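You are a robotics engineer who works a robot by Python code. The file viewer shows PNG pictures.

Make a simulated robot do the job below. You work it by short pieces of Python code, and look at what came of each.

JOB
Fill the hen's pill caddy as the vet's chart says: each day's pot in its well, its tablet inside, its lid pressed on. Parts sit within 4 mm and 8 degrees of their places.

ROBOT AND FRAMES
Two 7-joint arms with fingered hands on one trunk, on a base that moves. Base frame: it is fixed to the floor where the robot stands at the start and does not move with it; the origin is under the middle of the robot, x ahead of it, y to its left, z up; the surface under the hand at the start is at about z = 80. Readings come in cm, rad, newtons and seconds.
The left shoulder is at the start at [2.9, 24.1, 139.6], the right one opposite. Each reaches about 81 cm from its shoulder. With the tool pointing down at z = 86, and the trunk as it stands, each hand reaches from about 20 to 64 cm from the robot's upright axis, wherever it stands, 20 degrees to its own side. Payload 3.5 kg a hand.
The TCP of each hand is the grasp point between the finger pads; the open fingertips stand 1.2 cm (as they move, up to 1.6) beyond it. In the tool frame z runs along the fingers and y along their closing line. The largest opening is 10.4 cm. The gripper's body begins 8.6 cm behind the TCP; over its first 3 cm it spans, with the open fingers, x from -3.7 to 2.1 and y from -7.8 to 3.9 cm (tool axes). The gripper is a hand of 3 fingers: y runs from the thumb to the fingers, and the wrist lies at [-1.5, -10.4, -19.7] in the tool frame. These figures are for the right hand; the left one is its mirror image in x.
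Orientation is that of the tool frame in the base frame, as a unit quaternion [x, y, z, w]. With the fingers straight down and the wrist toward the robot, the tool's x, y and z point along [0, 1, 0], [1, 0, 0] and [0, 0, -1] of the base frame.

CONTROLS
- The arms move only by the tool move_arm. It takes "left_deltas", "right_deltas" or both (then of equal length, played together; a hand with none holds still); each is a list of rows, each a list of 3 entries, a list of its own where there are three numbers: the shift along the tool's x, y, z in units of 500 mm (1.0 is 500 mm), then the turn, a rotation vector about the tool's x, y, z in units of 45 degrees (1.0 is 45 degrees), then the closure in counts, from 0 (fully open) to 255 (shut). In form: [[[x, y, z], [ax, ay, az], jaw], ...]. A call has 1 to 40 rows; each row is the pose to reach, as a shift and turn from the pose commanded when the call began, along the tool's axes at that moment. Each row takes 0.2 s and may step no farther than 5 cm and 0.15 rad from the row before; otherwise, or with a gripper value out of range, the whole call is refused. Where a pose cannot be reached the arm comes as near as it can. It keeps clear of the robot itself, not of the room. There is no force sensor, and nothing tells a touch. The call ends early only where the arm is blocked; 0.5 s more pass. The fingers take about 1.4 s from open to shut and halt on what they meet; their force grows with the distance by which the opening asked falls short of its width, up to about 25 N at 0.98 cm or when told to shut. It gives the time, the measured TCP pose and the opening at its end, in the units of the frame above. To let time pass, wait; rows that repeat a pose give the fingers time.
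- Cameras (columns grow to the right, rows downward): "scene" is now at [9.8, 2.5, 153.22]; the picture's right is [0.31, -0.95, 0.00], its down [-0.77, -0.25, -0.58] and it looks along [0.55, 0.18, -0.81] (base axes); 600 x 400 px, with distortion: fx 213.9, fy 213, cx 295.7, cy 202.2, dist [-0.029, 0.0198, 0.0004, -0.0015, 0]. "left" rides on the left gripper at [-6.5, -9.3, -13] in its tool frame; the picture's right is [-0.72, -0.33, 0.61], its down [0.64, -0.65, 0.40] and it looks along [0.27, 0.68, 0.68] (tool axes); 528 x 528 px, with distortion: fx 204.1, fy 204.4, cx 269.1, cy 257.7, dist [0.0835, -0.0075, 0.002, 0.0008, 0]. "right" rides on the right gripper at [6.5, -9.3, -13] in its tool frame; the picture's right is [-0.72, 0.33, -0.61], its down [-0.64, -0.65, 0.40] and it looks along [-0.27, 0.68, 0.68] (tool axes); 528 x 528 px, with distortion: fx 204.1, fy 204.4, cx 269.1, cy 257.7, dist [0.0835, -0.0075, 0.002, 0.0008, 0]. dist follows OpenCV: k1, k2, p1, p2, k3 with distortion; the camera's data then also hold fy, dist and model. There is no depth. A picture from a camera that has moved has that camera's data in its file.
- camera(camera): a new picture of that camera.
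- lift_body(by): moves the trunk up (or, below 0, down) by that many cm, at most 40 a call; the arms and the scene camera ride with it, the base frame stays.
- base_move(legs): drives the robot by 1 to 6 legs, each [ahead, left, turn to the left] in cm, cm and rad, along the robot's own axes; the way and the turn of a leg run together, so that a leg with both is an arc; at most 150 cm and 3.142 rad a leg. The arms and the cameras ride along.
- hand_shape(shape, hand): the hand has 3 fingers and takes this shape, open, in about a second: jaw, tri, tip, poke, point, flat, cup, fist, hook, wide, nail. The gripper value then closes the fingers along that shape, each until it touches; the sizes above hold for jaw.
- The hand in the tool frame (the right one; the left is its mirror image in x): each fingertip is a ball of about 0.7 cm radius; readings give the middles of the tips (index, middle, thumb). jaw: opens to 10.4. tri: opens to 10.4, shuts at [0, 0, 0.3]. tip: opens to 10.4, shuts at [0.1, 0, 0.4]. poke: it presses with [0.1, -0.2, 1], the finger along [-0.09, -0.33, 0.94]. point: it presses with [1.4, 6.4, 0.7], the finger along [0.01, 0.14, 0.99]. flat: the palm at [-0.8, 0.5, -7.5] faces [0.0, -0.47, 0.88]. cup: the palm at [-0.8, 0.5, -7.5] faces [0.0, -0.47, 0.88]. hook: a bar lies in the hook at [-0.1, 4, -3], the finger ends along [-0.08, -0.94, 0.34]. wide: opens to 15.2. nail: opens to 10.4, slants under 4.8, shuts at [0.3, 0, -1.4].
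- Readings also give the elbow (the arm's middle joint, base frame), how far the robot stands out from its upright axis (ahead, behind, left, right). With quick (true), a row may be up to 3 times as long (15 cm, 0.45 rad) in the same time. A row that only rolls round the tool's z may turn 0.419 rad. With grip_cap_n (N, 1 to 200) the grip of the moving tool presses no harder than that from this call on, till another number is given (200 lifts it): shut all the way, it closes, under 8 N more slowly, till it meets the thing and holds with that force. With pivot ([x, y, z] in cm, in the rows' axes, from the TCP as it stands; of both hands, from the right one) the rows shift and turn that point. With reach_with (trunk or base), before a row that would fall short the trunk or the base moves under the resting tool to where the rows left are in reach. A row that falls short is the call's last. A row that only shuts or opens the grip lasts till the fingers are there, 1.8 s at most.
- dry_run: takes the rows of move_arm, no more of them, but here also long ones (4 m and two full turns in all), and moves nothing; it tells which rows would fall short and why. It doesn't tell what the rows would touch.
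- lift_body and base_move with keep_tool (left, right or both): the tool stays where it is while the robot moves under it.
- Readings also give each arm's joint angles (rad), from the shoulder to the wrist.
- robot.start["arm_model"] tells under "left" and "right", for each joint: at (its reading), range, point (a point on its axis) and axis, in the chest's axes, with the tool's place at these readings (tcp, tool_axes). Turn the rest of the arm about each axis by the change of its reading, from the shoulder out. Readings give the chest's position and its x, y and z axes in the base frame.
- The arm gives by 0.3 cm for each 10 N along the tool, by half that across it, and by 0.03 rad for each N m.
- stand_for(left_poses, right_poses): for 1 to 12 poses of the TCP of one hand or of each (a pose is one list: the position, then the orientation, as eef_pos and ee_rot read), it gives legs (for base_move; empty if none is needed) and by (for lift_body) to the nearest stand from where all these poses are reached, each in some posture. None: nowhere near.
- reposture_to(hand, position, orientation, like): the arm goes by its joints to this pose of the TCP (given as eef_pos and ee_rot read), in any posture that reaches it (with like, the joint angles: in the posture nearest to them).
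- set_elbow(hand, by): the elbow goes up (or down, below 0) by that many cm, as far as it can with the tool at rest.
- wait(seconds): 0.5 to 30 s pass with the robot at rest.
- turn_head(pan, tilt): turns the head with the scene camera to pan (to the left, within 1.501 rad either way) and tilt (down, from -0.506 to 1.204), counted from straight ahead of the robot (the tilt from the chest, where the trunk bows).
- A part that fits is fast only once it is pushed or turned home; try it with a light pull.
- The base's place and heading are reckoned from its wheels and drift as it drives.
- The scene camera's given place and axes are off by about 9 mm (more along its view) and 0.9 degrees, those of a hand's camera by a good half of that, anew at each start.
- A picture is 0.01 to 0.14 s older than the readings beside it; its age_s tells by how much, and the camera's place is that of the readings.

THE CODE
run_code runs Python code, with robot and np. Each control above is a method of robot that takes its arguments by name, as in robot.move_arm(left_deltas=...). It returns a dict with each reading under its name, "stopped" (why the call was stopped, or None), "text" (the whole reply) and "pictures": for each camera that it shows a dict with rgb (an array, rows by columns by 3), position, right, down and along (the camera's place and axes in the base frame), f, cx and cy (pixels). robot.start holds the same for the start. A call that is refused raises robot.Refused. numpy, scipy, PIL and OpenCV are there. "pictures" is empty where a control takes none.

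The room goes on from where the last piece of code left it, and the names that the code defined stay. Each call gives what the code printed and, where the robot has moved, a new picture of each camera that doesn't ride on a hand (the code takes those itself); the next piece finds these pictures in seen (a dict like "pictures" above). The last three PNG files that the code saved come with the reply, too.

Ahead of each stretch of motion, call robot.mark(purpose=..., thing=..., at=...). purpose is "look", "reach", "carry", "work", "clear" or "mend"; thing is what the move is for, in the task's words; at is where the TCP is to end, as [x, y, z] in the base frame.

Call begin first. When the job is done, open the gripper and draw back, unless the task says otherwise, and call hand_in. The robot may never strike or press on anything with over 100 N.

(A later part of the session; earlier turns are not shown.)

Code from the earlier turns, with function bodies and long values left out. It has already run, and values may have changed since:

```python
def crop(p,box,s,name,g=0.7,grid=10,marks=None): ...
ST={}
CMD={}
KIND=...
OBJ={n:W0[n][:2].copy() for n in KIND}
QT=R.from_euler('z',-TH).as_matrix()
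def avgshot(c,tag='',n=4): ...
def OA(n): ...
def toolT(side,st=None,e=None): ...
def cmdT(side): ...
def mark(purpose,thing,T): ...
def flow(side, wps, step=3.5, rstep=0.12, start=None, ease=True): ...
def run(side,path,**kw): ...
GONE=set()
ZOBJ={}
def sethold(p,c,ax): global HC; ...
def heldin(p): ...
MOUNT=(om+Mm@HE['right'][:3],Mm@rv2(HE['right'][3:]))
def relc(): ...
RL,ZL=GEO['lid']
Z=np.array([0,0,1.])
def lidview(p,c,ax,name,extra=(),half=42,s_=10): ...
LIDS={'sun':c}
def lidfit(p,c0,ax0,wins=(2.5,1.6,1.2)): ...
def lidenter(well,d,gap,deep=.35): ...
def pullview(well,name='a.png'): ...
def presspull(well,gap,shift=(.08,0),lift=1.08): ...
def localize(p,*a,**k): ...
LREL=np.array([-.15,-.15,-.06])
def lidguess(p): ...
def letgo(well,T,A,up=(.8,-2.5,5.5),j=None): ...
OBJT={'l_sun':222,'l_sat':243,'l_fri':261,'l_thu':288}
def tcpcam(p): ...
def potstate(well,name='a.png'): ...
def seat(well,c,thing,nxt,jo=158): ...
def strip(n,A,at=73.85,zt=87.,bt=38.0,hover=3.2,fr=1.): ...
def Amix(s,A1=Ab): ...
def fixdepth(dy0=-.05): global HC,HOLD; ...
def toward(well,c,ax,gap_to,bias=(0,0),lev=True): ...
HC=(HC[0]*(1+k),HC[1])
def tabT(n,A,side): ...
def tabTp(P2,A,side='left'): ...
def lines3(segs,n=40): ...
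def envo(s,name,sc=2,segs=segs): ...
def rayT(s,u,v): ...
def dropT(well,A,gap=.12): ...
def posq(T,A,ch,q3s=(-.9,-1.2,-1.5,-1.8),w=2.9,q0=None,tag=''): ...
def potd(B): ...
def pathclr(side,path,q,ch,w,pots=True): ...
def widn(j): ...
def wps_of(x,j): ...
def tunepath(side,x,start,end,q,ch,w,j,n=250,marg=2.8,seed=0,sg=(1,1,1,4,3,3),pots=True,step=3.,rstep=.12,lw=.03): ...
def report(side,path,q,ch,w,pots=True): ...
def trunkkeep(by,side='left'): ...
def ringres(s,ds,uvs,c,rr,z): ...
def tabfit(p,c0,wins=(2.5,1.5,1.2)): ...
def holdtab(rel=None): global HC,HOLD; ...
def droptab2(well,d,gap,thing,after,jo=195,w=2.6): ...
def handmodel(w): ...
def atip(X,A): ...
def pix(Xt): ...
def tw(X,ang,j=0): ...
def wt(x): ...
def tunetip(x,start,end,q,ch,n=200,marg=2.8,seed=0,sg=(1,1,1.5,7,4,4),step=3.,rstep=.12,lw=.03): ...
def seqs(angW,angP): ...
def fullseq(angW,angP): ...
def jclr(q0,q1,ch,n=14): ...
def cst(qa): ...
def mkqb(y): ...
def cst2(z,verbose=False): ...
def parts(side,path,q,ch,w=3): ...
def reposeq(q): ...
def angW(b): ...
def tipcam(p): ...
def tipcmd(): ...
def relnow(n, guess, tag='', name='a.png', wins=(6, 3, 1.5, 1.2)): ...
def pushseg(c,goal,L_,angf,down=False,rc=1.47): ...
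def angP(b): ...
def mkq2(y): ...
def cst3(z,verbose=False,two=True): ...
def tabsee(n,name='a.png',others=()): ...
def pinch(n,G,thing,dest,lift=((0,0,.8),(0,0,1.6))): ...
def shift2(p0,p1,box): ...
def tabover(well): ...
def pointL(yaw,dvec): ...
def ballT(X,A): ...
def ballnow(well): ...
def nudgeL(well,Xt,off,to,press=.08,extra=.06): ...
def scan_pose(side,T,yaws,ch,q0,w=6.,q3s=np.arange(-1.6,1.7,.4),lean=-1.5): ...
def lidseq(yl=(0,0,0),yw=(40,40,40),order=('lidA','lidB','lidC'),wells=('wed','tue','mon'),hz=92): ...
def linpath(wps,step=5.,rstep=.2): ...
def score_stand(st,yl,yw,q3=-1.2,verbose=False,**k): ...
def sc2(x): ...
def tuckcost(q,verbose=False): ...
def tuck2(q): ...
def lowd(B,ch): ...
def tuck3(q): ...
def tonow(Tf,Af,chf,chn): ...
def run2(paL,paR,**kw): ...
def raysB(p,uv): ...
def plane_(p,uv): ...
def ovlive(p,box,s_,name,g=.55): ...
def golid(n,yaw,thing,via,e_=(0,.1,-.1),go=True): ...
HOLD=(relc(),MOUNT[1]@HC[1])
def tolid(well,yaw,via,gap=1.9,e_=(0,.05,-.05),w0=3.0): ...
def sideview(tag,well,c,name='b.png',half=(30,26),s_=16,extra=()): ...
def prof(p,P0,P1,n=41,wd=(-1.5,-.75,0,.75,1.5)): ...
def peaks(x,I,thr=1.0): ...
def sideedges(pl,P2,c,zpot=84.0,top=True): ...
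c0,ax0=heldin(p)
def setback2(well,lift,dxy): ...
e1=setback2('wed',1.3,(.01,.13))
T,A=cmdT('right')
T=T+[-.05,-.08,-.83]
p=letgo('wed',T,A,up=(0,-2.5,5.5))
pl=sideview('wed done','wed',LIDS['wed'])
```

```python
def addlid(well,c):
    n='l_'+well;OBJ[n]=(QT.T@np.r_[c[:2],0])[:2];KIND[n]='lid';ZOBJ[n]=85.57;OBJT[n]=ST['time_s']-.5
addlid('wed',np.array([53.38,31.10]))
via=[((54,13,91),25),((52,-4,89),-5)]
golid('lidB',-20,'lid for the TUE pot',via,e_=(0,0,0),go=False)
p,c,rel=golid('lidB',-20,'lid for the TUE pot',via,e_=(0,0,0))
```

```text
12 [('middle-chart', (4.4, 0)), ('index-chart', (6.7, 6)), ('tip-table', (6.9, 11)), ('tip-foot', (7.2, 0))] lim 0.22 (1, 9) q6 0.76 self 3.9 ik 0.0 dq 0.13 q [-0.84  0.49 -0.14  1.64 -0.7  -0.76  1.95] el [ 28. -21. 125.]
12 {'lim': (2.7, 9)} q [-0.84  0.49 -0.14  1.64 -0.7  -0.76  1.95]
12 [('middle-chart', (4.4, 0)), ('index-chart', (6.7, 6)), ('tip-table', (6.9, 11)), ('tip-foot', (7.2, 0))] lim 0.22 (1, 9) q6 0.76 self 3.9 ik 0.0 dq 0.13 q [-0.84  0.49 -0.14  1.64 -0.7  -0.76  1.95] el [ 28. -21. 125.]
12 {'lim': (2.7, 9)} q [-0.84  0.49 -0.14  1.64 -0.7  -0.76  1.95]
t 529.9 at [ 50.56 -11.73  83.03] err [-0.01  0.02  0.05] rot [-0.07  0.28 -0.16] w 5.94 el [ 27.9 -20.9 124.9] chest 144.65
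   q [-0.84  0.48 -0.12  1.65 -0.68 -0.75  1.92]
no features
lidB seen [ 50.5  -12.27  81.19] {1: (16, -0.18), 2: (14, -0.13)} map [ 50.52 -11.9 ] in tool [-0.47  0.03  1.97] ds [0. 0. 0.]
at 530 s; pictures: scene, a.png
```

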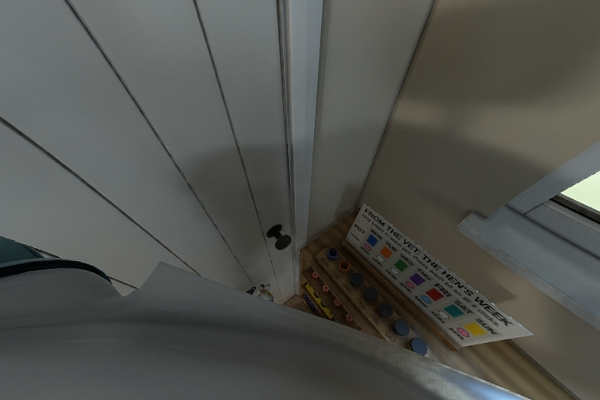

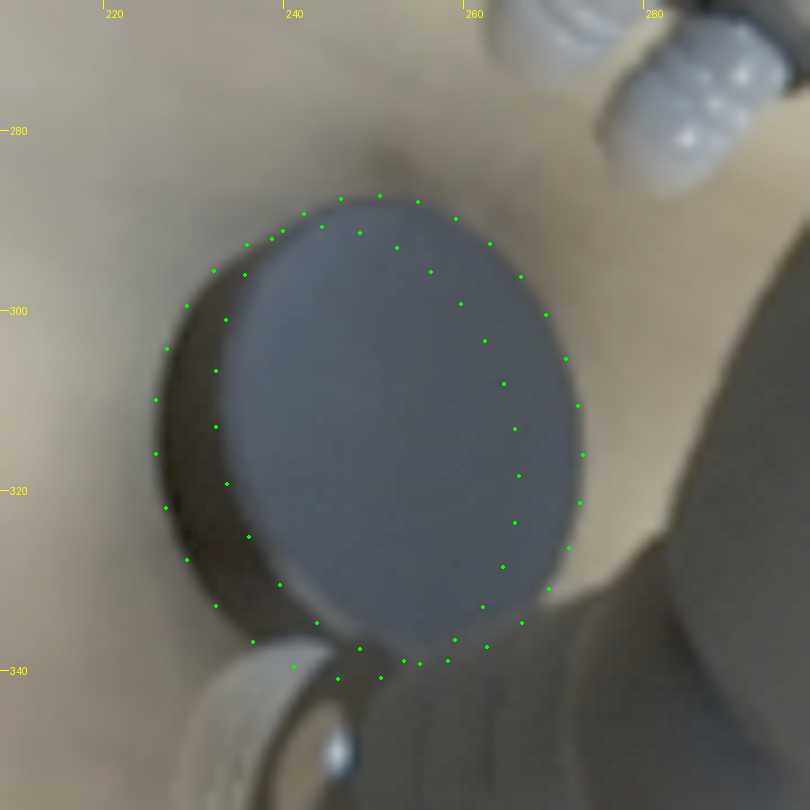

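```python
def takelid2(n,rel,zc,cap=8):
    global HOLD
    T,A=cmdT('right');G=T+A@(rel-LREL);print('z by camera',G[2].round(2));G[2]=zc;j=CMD['right'][2]
    run('right',flow('right',[(G,A,j)],step=1.0)+[(G,A,255)],grip_cap_n=cap);print(ST['right_fingertips']);GONE.add(n);return lidclosed(n)
def lidclosed(n):
    global HOLD
    p=avgshot('right',n+' closed',4);localize(p,skip=[n],near=OA(n),verbose=False);g_=lidguess(p);g_[2]=ZL
    c,ax,info=lidfit(p,g_,Z,wins=(4,2,1.2));sethold(p,c,ax);HOLD=(relc(),MOUNT[1]@HC[1]);print('closed',c,info,'in tool',HOLD[0],'ds',p['ds'][:3],ST['right_gripper_width']);lidview(p,c,ax,'b.png');return p
pc=takelid2('lidB',rel,81.1)
```

```text
z by camera 80.96
t 532.3 at [ 50.74 -12.29  81.35] err [ 0.08 -0.11  0.25] rot [-0.04  0.44 -0.09] w 3.77 el [ 28.2 -19.7 124.1] chest 144.65
[[0.69, 2.28, 0.43], [-1.13, 2.3, 0.47], [0.04, -2.97, 0.37]]
no features
closed [ 50.1  -12.16  81.19] {1: (12, -0.15), 2: (13, 0.02)} in tool [-0.08 -0.48  0.03] ds [0. 0. 0.] 3.77
at 532 s; pictures: scene, b.png
```

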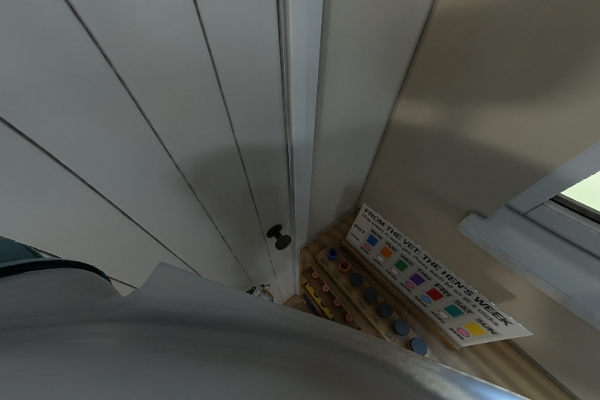

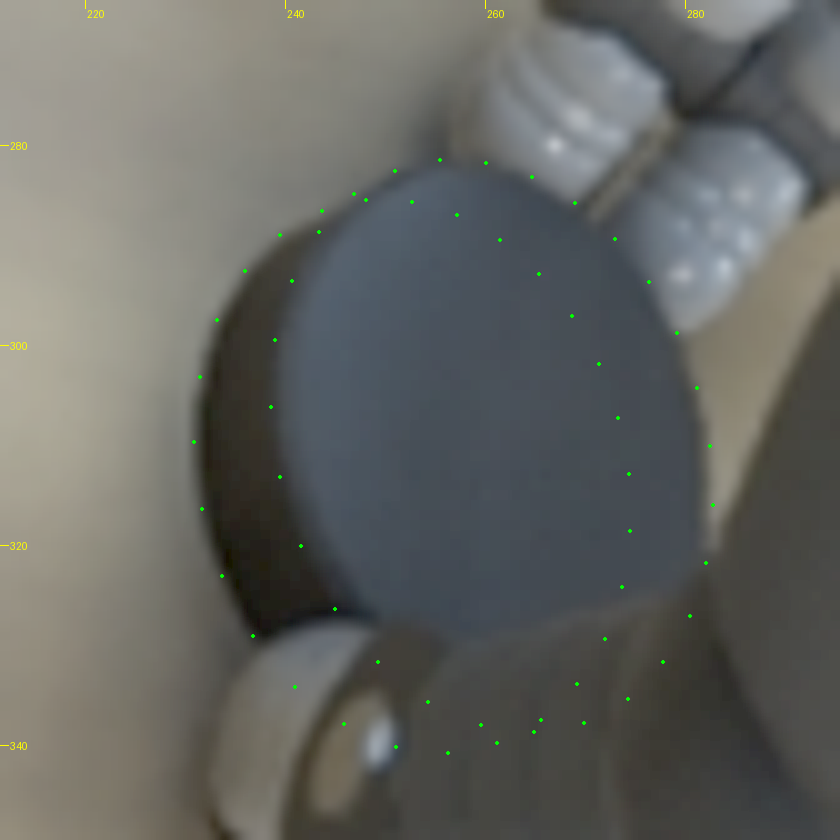

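```python
d,gap,c,p=tolid('tue',42,[((51.8,-7.5,86.8),-12),((53.3,2,89.6),4),((54,20,90.2),32)],e_=(0,.05,0),w0=3.3)
pl=sideview('lid over tue','tue',c);sideedges(pl,OA('p_tue'),c)
```

```text
17 [('middle-chart', (4.5, 16)), ('tip-foot', (5.5, 16)), ('tip-table', (5.8, 0)), ('index-chart', (6.8, 6))] lim 0.28 (1, 3) q6 0.71 self 2.4 ik 0.0 dq 0.13 q [ 0.14  0.14 -0.84  1.42 -0.33 -0.94  0.87] el [ 41.   3. 115.]
17 {'pots': (1.7, 16), 'lim': (3.3, 3)} q [ 0.14  0.14 -0.84  1.42 -0.33 -0.94  0.87]
t 533.2 at [ 50.51 -12.07  83.26] err [-0.05  0.06  0.16] rot [-0.03  0.44 -0.16] w 3.43 el [ 27.9 -21.  125.5] chest 144.83
[[0.71, 2.27, 0.38], [-1.12, 2.24, 0.42], [-0.07, -2.96, 0.29]]
t 536.7 at [53.66 37.5  88.28] err [ 0.03  0.1  -0.02] rot [-0.22  0.05 -0.35] w 3.39 el [ 40.8   3.  115. ] chest 144.85
   q [ 0.15  0.13 -0.84  1.41 -0.33 -0.94  0.87]
lid [53.3  37.2  88.25] {1: (12, -0.14), 2: (12, -0.11)} shift [0.   0.05 0.  ] in tool [-0.08 -0.42  0.03] by fingers [-0.16 -0.3   2.71] tilt [-0.13 -0.11] | pot [53.33 37.08] 14 [0.01 0.04] map [53.33 37.07] ds [-0.06  0.11  0.01]
corr [ 0.03 -0.12] gap 1.89
no features
left ds [0. 0. 0.]
  z exp ['foot 82.62', 'potin 85.63', 'potfar 86.82', 'lidbot 87.21', 'lidtop 88.24', 'lidfar 89.59']
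  z got [(81.95, 2.2), (82.21, 0.9), (82.65, 4.5), (83.11, 3.0), (84.0, 0.6), (84.32, 0.8), (85.62, 8.3), (86.61, 8.9), (87.09, 7.5), (87.55, 0.7), (88.42, 2.8), (89.05, 0.6), (89.6, 1.8)]
  pot sides [(-1.96, 4.2), (-1.63, 2.2), (-1.23, 0.6), (-0.07, 0.6), (1.45, 1.9), (1.75, 4.1), (2.55, 0.9)] axis [-0.16 -0.99  0.  ]
  lid sides exp [-2.29  2.05] [(-2.74, 2.0), (-2.36, 10.6), (-0.23, 0.5), (0.46, 1.9), (0.93, 11.7), (2.17, 2.7), (2.73, 1.6)]
at 537 s; pictures: scene, a.png, b.png
```

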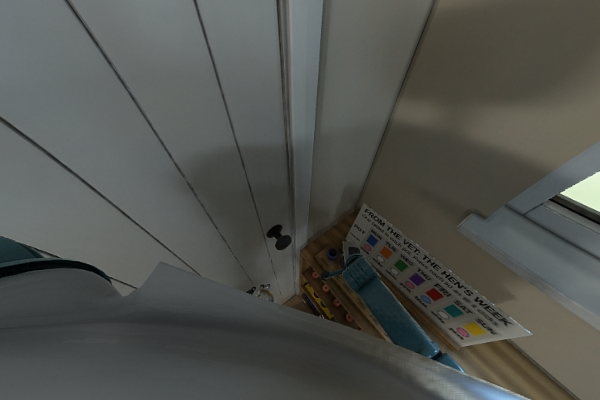

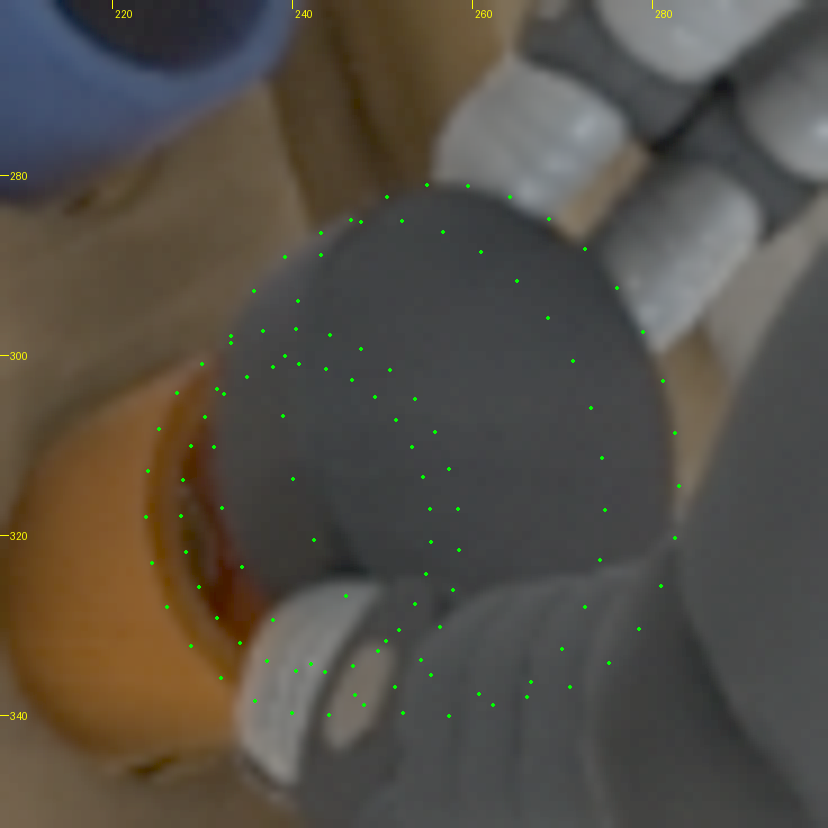

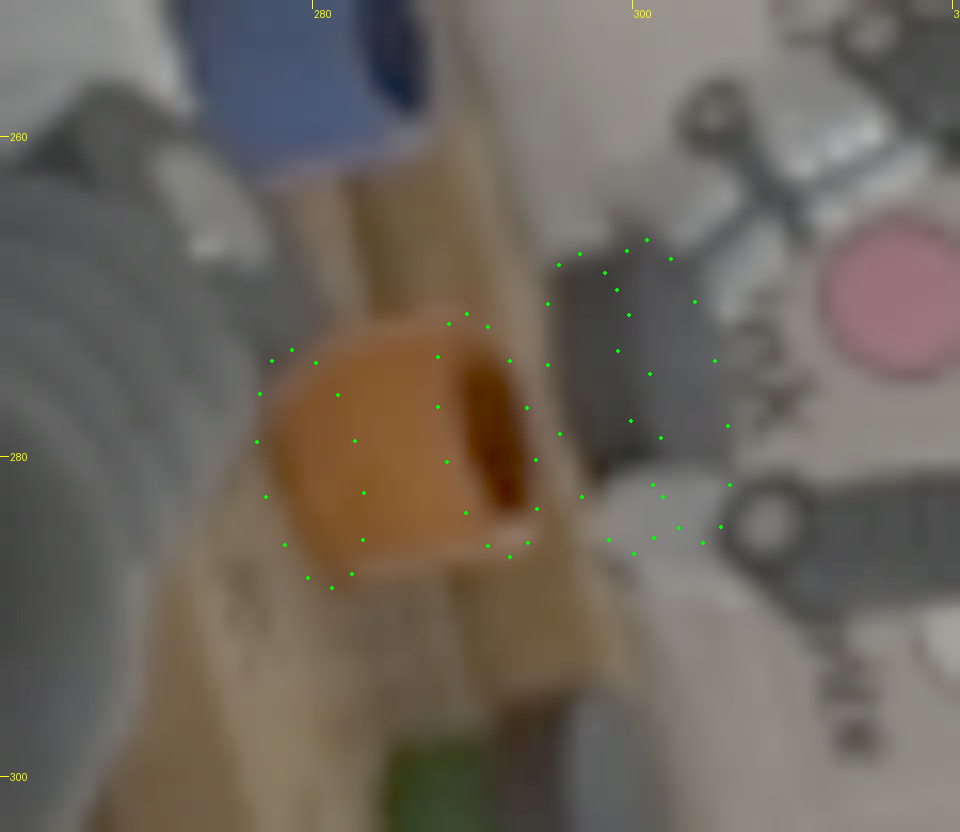

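```python
mark('work','press the lid onto the TUE pot',cmdT('right')[0]+[0,-.15,-2.7])
p,c=lidenter('tue',np.array([-.02,-.15]),1.9,deep=.33);print(ST['right_fingertips'])
pl=sideview('lid at tue','tue',c);sideedges(pl,OA('p_tue'),c,83.8)
```

```text
t 537.9 at [53.66 37.3  86.03] err [ 0.05  0.05 -0.04] rot [-0.17 -0.1  -0.35] w 3.55 el [ 41.2   3.5 114.9] chest 144.85
lid at tue top by hold [53.24 37.03 86.15] shift [-0.   -0.01 -0.  ] off [-0.09 -0.05] gap -0.21 3.55 ds [-0.01  0.13  0.07]
[[0.43, 2.19, 0.36], [-1.12, 2.24, 0.42], [0.05, -2.94, 0.3]]
no features
left ds [0. 0. 0.]
  z exp ['foot 82.62', 'potin 85.63', 'potfar 86.82', 'lidbot 85.09', 'lidtop 86.12', 'lidfar 87.67']
  z got [(81.93, 2.3), (82.2, 1.0), (82.66, 5.0), (83.12, 2.9), (84.87, 3.7), (86.16, 3.3), (87.14, 0.7), (87.65, 9.1), (88.99, 1.6), (89.35, 0.7), (89.8, 6.6)]
  pot sides [(-2.62, 0.7), (-2.0, 3.3), (-1.67, 3.3), (0.56, 0.5), (1.39, 2.2), (1.72, 3.1), (2.29, 0.8)] axis [-0.16 -0.99  0.  ]
  lid sides exp [-2.11  2.23] [(-2.03, 3.6), (0.64, 1.9), (1.13, 12.0), (2.02, 1.1), (2.5, 5.3)]
at 538 s; pictures: scene, a.png, b.png
```

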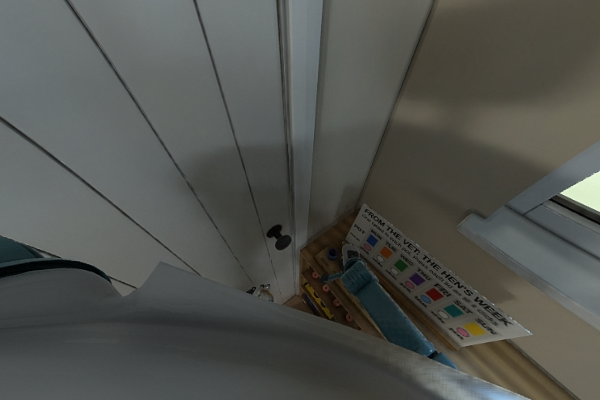

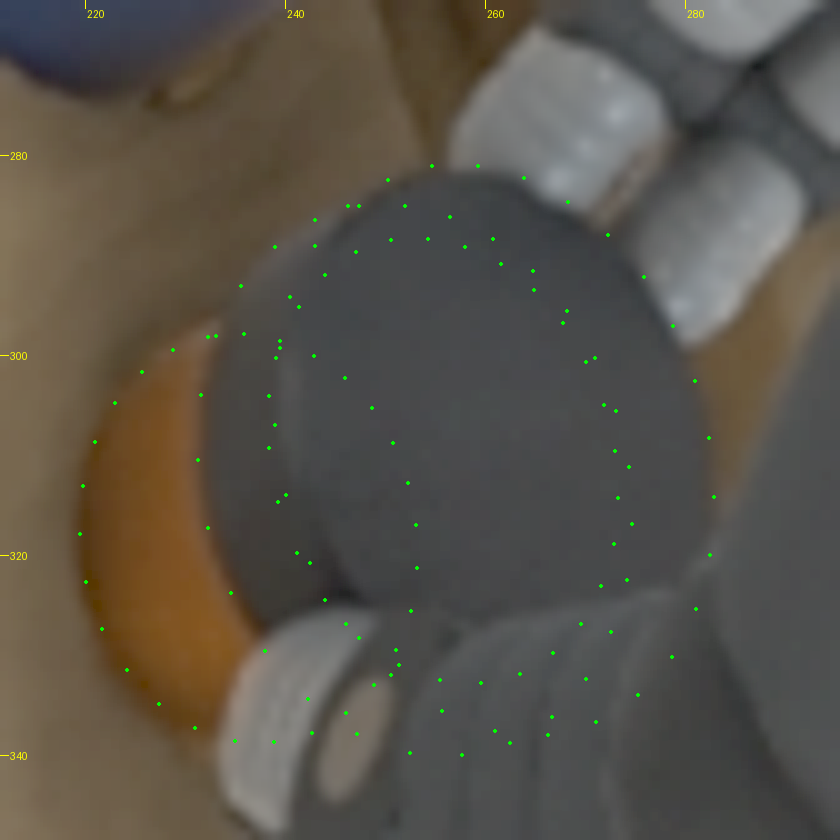

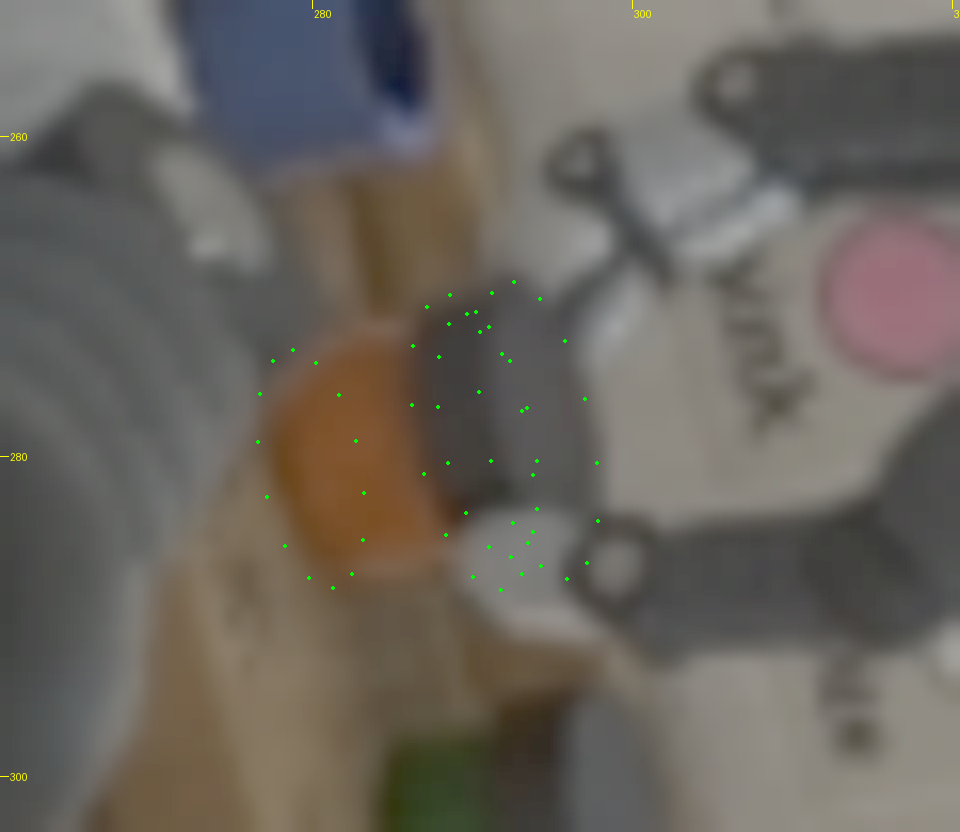

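```python
p,S0=presspull('tue',-.28,shift=(.02,.08),lift=1.1);print(ST['right_fingertips'])
c0,ax0=heldin(p);pl=sideview('pull tue','tue',c0,name='c.png');sideedges(pl,OA('p_tue'),c0,84.0)
```

```text
t 539.1 at [53.62 37.44 85.26] err [0.01 0.19 0.67] rot [-0.07 -0.15 -0.1 ] w 3.46 el [ 40.7   4.2 115.4] chest 144.81
tue pressed top by hold [53.38 37.21 85.32] shift [-0.13  0.09  0.  ] off [0.2  0.11] gap -1.04 3.46 ds [-0.05  0.07  0.02]
t 540.3 at [53.72 37.29 86.58] err [ 0.1  -0.04  0.04] rot [-0.17  0.15 -0.1 ] w 3.4 el [ 40.9   3.5 115.1] chest 144.87
lid by hold [53.36 37.14 86.49] off well [0.02 0.1 ] ds [-0.04  0.04  0.01]
well rim at [216.44 327.42] lid edge 18.3
[[47 46 45 44 40 32 31 36 41 45 48 50 52 55 58 60 62 63 65 66 66 65 61 51
  33 20 16 15]
 [35 34 34 32 27 16 13 15 17 19 21 21 22 23 25 26 27 27 28 28 29 29 28 26
  17 13 13 14]
 [21 20 20 19 15  5  1  2  3  3  4  4  3  4  4  5  5  5  6  6  7  8 10 11
   9  9 11 12]]
[[0.61, 2.08, 0.38], [-1.06, 2.12, 0.37], [-0.02, -2.99, 0.33]]
no features
left ds [0. 0. 0.]
  z exp ['foot 82.62', 'potin 85.63', 'potfar 86.82', 'lidbot 85.47', 'lidtop 86.50', 'lidfar 88.01']
  z got [(81.94, 2.5), (82.19, 0.9), (82.66, 4.9), (83.11, 3.0), (84.3, 0.6), (85.51, 4.0), (86.84, 2.5), (88.19, 8.8), (89.0, 2.1), (89.8, 5.9)]
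  pot sides [(-1.96, 4.5), (-1.62, 1.9), (0.2, 0.6), (1.44, 1.8), (1.75, 4.4)] axis [-0.16 -0.99  0.  ]
  lid sides exp [-2.25  2.09] [(-2.16, 4.7), (-0.13, 0.5), (0.47, 1.3), (0.98, 10.2), (2.23, 2.3), (2.76, 8.6)]
at 540 s; pictures: scene, b.png, a.png, c.png
```

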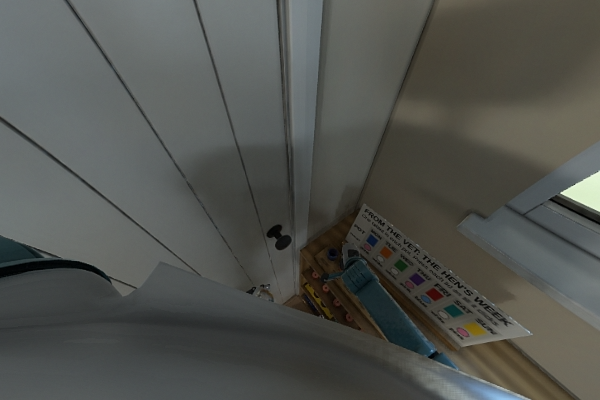

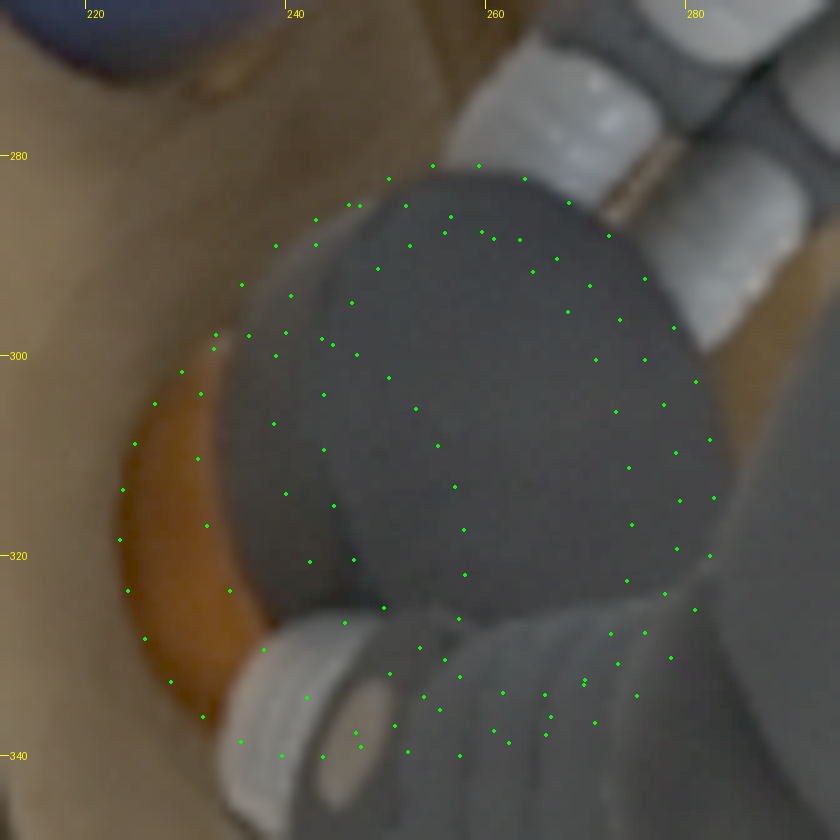

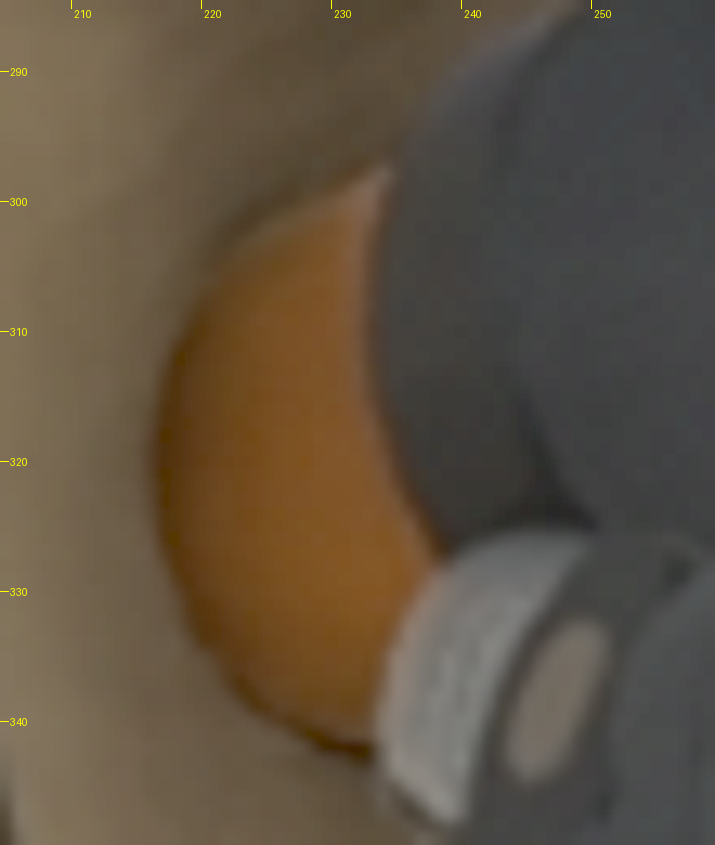

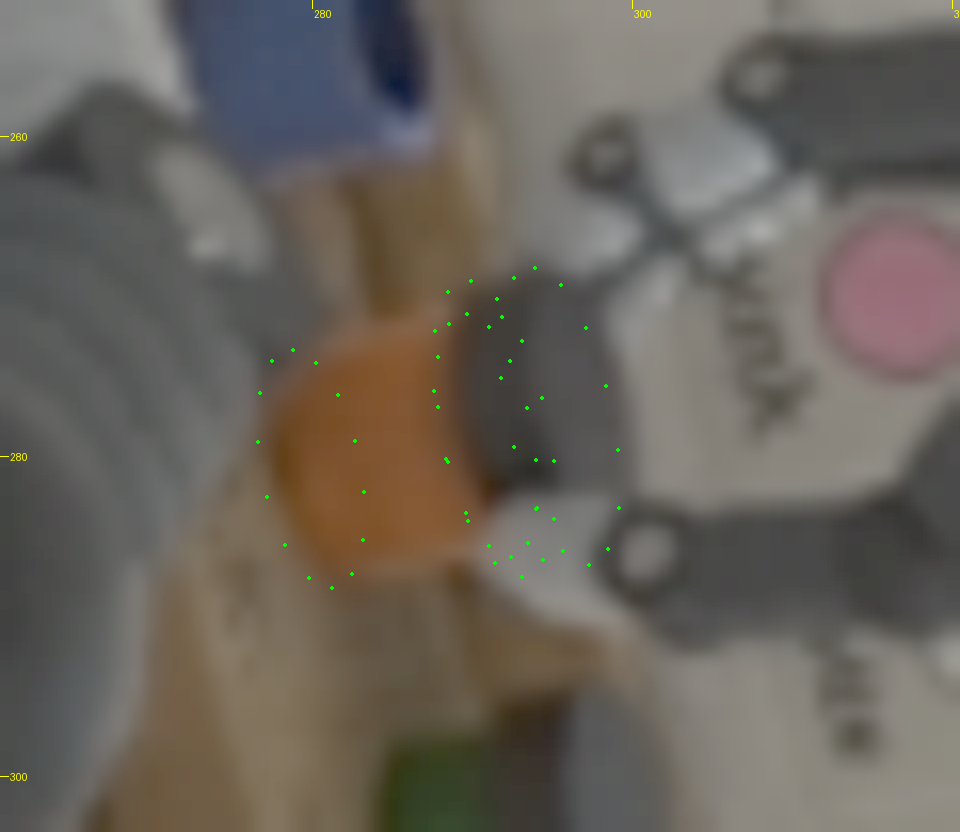

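```python
T,A=cmdT('right');run('right',[(T+[0,0,.3],A,255)]);p=pullview('tue');c0,ax0=heldin(p);pl=sideview('pull tue 2','tue',c0,name='c.png');sideedges(pl,OA('p_tue'),c0,84.0)
```

```text
t 540.8 at [53.66 37.39 86.86] err [0.03 0.06 0.02] rot [-0.22  0.05 -0.1 ] w 3.38 el [ 40.8   3.6 115. ] chest 144.87
lid by hold [53.19 36.99 86.9 ] off well [-0.15 -0.05] ds [-0.07  0.13 -0.  ]
well rim at [215.58 326.33] lid edge 18.6
[[50 48 47 42 29 27 37 44 48 51 53 56 58 60 62 64 66 67 68 69 69 69 66 60
  44 27 19 17]
 [38 37 36 31 17 11 17 19 21 22 23 24 25 26 27 28 29 29 30 31 31 31 31 30
  23 16 14 14]
 [23 22 22 19  7  1  4  4  4  4  4  4  4  4  5  5  6  6  7  7  8  8  9 12
  11  9 11 13]]
no features
left ds [0. 0. 0.]
  z exp ['foot 82.62', 'potin 85.63', 'potfar 86.82', 'lidbot 85.82', 'lidtop 86.86', 'lidfar 88.34']
  z got [(81.95, 2.5), (82.2, 1.0), (82.68, 4.9), (83.13, 3.2), (84.22, 1.1), (85.78, 5.1), (86.95, 3.2), (87.95, 0.5), (88.41, 10.0), (88.96, 2.5), (89.8, 6.4)]
  pot sides [(-2.7, 0.6), (-1.93, 4.2), (-1.57, 2.2), (-0.77, 0.7), (-0.27, 0.5), (1.49, 2.0), (1.8, 4.4), (2.55, 0.9)] axis [-0.16 -0.99  0.  ]
  lid sides exp [-2.07  2.27] [(-2.84, 1.3), (-2.53, 1.5), (-2.14, 5.7), (0.16, 0.9), (0.52, 1.4), (1.04, 11.5), (1.95, 0.8), (2.39, 2.8), (2.88, 10.1)]
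at 541 s; pictures: scene, a.png, c.png
```

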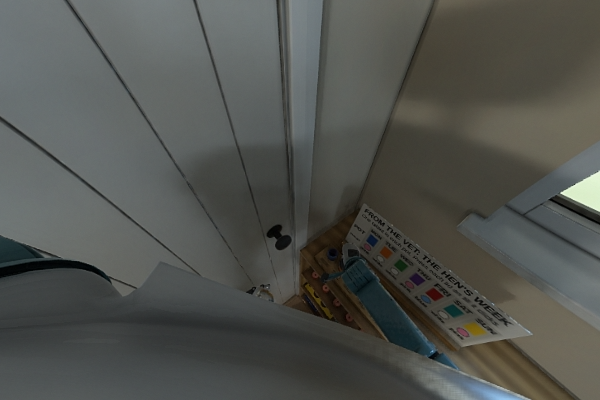

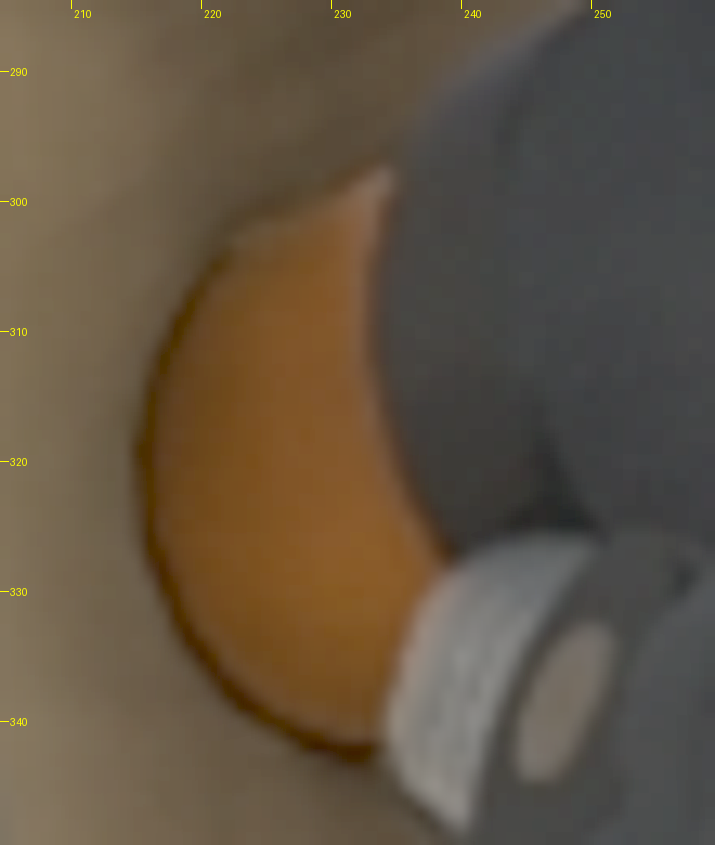

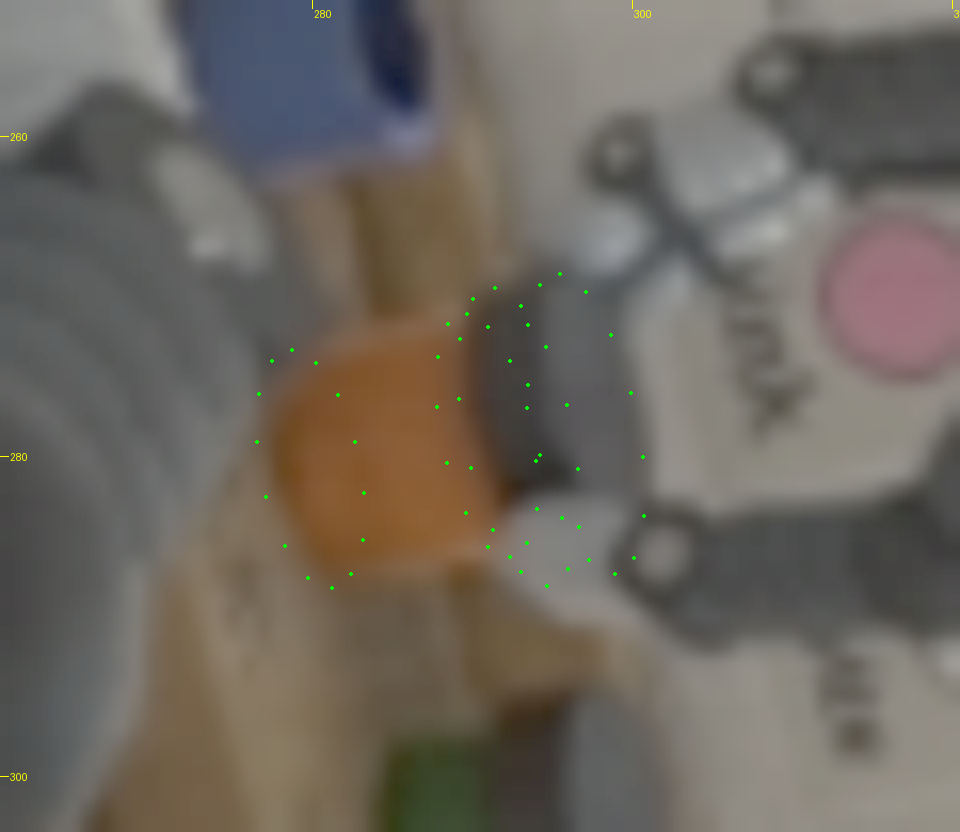

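```python
T,A=cmdT('right');mark('carry','TUE pot back onto the floor of its well',T+[0,0,-1.4]);e0=(toolT('right')[0]-T)[2]
run('right',[(T+[0,.02,-.15],A,255),(T+[0,.02,-.38],A,255),(T+[0,.02,-.62],A,255)]);e1=(toolT('right')[0]-cmdT('right')[0])[2]
assert e1<.14,('caught?',e0,e1)
T=T+[0,0,-1.42];run('right',[(T+[0,0,.4],A,255),(T,A,255)])
p=letgo('tue',T,A,up=(0,-2.5,5.5))
pl=sideview('tue done','tue',LIDS['tue']);sideedges(pl,OA('tue'),np.r_[OA('tue'),85.57],83.5)
```

```text
t 541.7 at [53.69 37.46 86.29] err [0.06 0.11 0.07] rot [-0.22  0.05 -0.1 ] w 3.37 el [ 40.7   3.8 115.1] chest 144.87
t 542.6 at [53.64 37.35 85.61] err [0.01 0.01 0.19] rot [-0.17  0.15 -0.1 ] w 3.39 el [ 40.7   3.9 115.1] chest 144.88
jaw 117
6 rows; [('tip-foot', (3.1, 0)), ('middle-foot', (3.5, 0)), ('middle-chart', (3.7, 0)), ('index-foot', (4.2, 0))] lim 0.5 (2, 0) ikerr 0.0 self 1.9 q [ 0.08  0.22 -0.81  1.61 -0.29 -1.02  0.82] el [ 41.1  -0.3 115.2]
t 545.2 at [53.67 34.74 90.93] err [ 0.04 -0.09  0.01] rot [-0.17  0.15 -0.1 ] w 5.92 el [ 41.4  -0.2 115.3] chest 144.9
tue lid [53.34 36.96 85.61] off pot [ 0.01 -0.11] off well [-0.   -0.09] tilt [1.91 0.42] {1: (16, -0.03), 2: (13, -0.06), 5: (12, 0.09)}
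no features
left ds [0. 0. 0.]
  z exp ['foot 82.62', 'potin 85.63', 'potfar 86.82', 'lidbot 84.54', 'lidtop 85.57', 'lidfar 87.17']
  z got [(81.94, 2.1), (82.67, 5.2), (83.11, 3.2), (84.47, 3.9), (85.73, 3.4), (86.84, 0.9), (87.31, 8.9), (88.08, 0.8), (88.61, 0.7), (88.99, 1.6), (89.31, 0.5), (89.79, 7.2)]
  pot sides [(-2.64, 1.0), (-1.94, 2.8), (-1.59, 2.9), (-0.09, 0.7), (0.38, 0.9), (1.44, 2.0), (1.78, 3.3)] axis [-0.16 -0.99  0.  ]
  lid sides exp [-2.17  2.17] [(-2.87, 0.8), (-2.09, 4.5), (-0.91, 0.5), (-0.41, 0.6), (1.94, 2.7)]
at 545 s; pictures: scene, a.png, b.png
```

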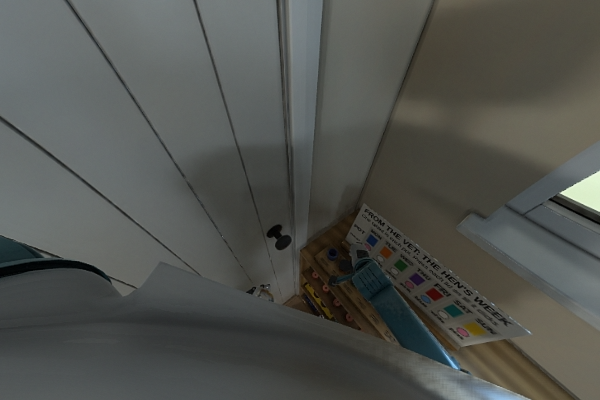

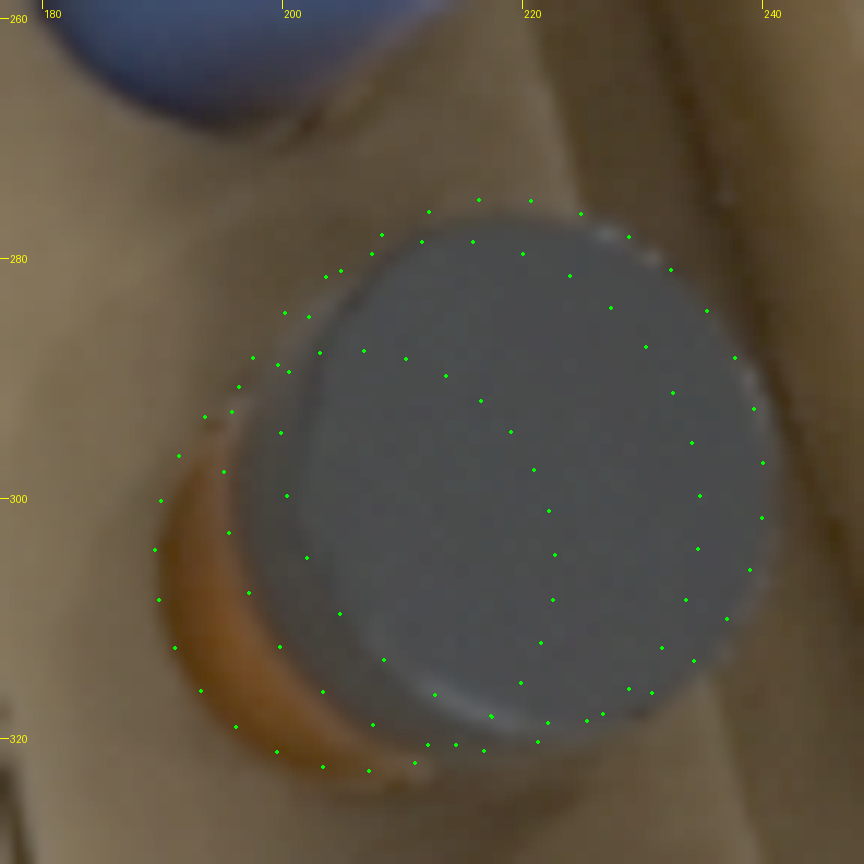

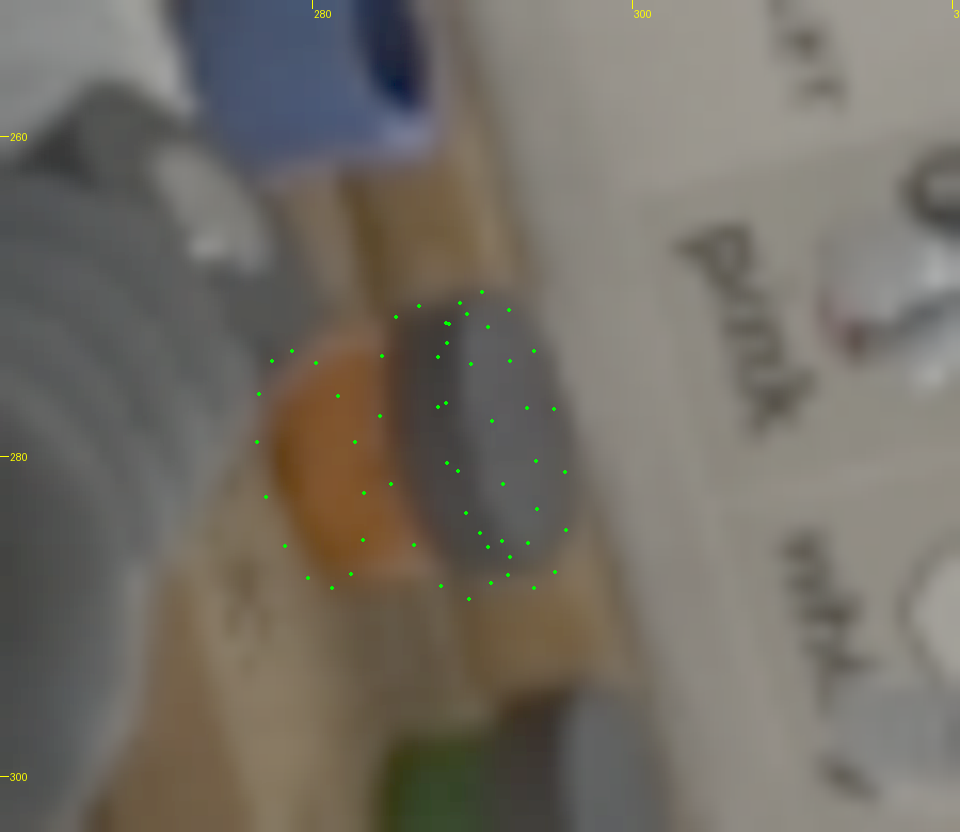

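```python
addlid('tue',np.array([53.34,37.02]))
OBJ['lidC']=(QT.T@np.r_[OA('lidC')+[0,-.35],0])[:2]
via=[((54,16,91),25),((55,-2,89.5),-8),((55.3,-15,87.5),-33)]
golid('lidC',-45,'lid for the MON pot',via,e_=(0,0,0),go=False)
p,c,rel=golid('lidC',-45,'lid for the MON pot',via,e_=(0,0,0))
```

```text
17 [('middle-chart', (4.6, 0)), ('index-chart', (4.7, 8)), ('tip-foot', (6.5, 9)), ('tip-table', (6.9, 16))] lim 0.25 (1, 14) q6 0.74 self 3.1 ik 0.0 dq 0.14 q [-0.78  0.58  0.06  1.43 -0.32 -0.74  2.  ] el [ 32. -22. 125.]
17 {'lim': (3.0, 14)} q [-0.78  0.58  0.06  1.43 -0.32 -0.74  2.  ]
17 [('middle-chart', (4.6, 0)), ('index-chart', (4.7, 8)), ('tip-foot', (6.5, 9)), ('tip-table', (6.9, 16))] lim 0.25 (1, 14) q6 0.74 self 3.1 ik 0.0 dq 0.14 q [-0.78  0.58  0.06  1.43 -0.32 -0.74  2.  ] el [ 32. -22. 125.]
17 {'lim': (3.0, 14)} q [-0.78  0.58  0.06  1.43 -0.32 -0.74  2.  ]
t 549.1 at [ 55.59 -24.12  83.12] err [ 0.02 -0.07  0.14] rot [-0.16  0.03 -0.03] w 5.92 el [ 31.5 -21.5 125.5] chest 144.88
   q [-0.79  0.57  0.07  1.44 -0.32 -0.75  1.99]
no features
lidC seen [ 55.58 -24.31  81.19] {1: (17, -0.1), 2: (15, -0.1)} map [ 55.47 -24.17] in tool [-0.18  0.07  1.98] ds [0. 0. 0.]
at 549 s; pictures: scene, a.png
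```

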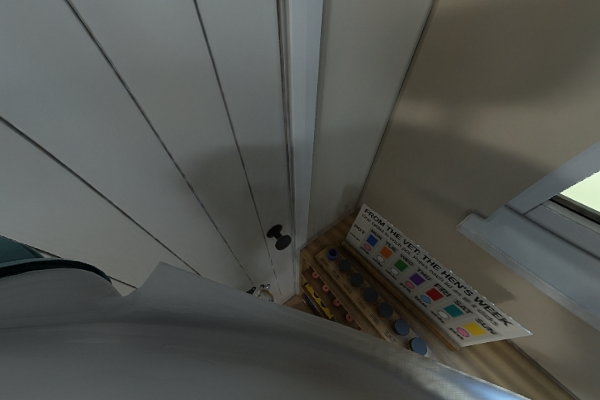

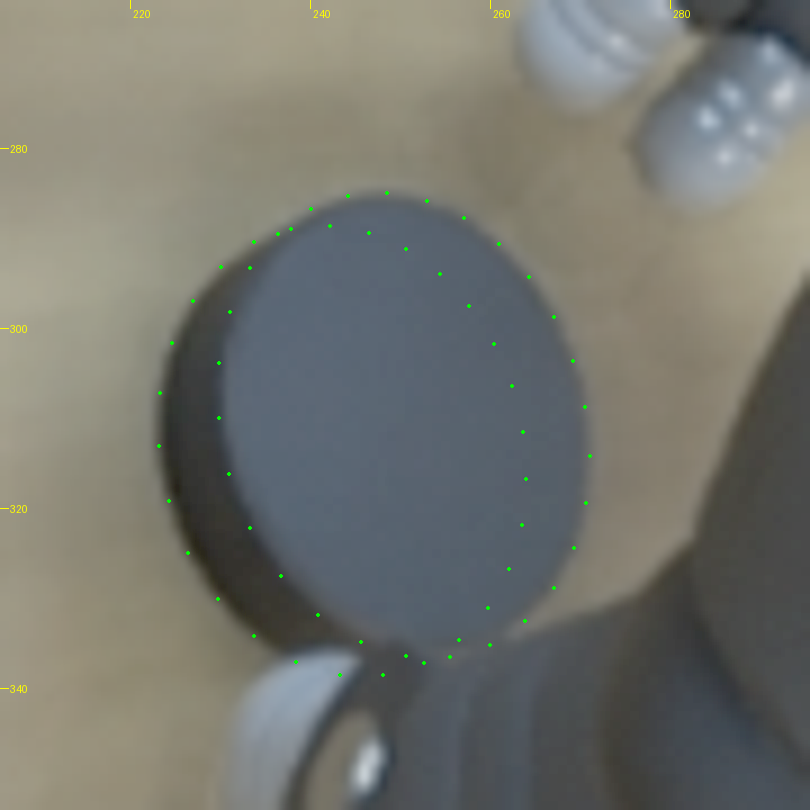

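```python
pc=takelid2('lidC',rel,81.09)
```

```text
z by camera 80.94
t 551.8 at [ 55.84 -24.21  81.18] err [0.13 0.09 0.09] rot [ 0.06  0.1  -0.03] w 3.6 el [ 32.  -20.7 124. ] chest 144.88
[[0.65, 2.02, 0.46], [-1.04, 2.19, 0.27], [0.05, -2.99, 0.23]]
no features
closed [ 55.33 -24.17  81.19] {1: (11, -0.27), 2: (11, -0.1)} in tool [-0.22 -0.36  0.15] ds [0. 0. 0.] 3.6
at 552 s; pictures: scene, b.png
```

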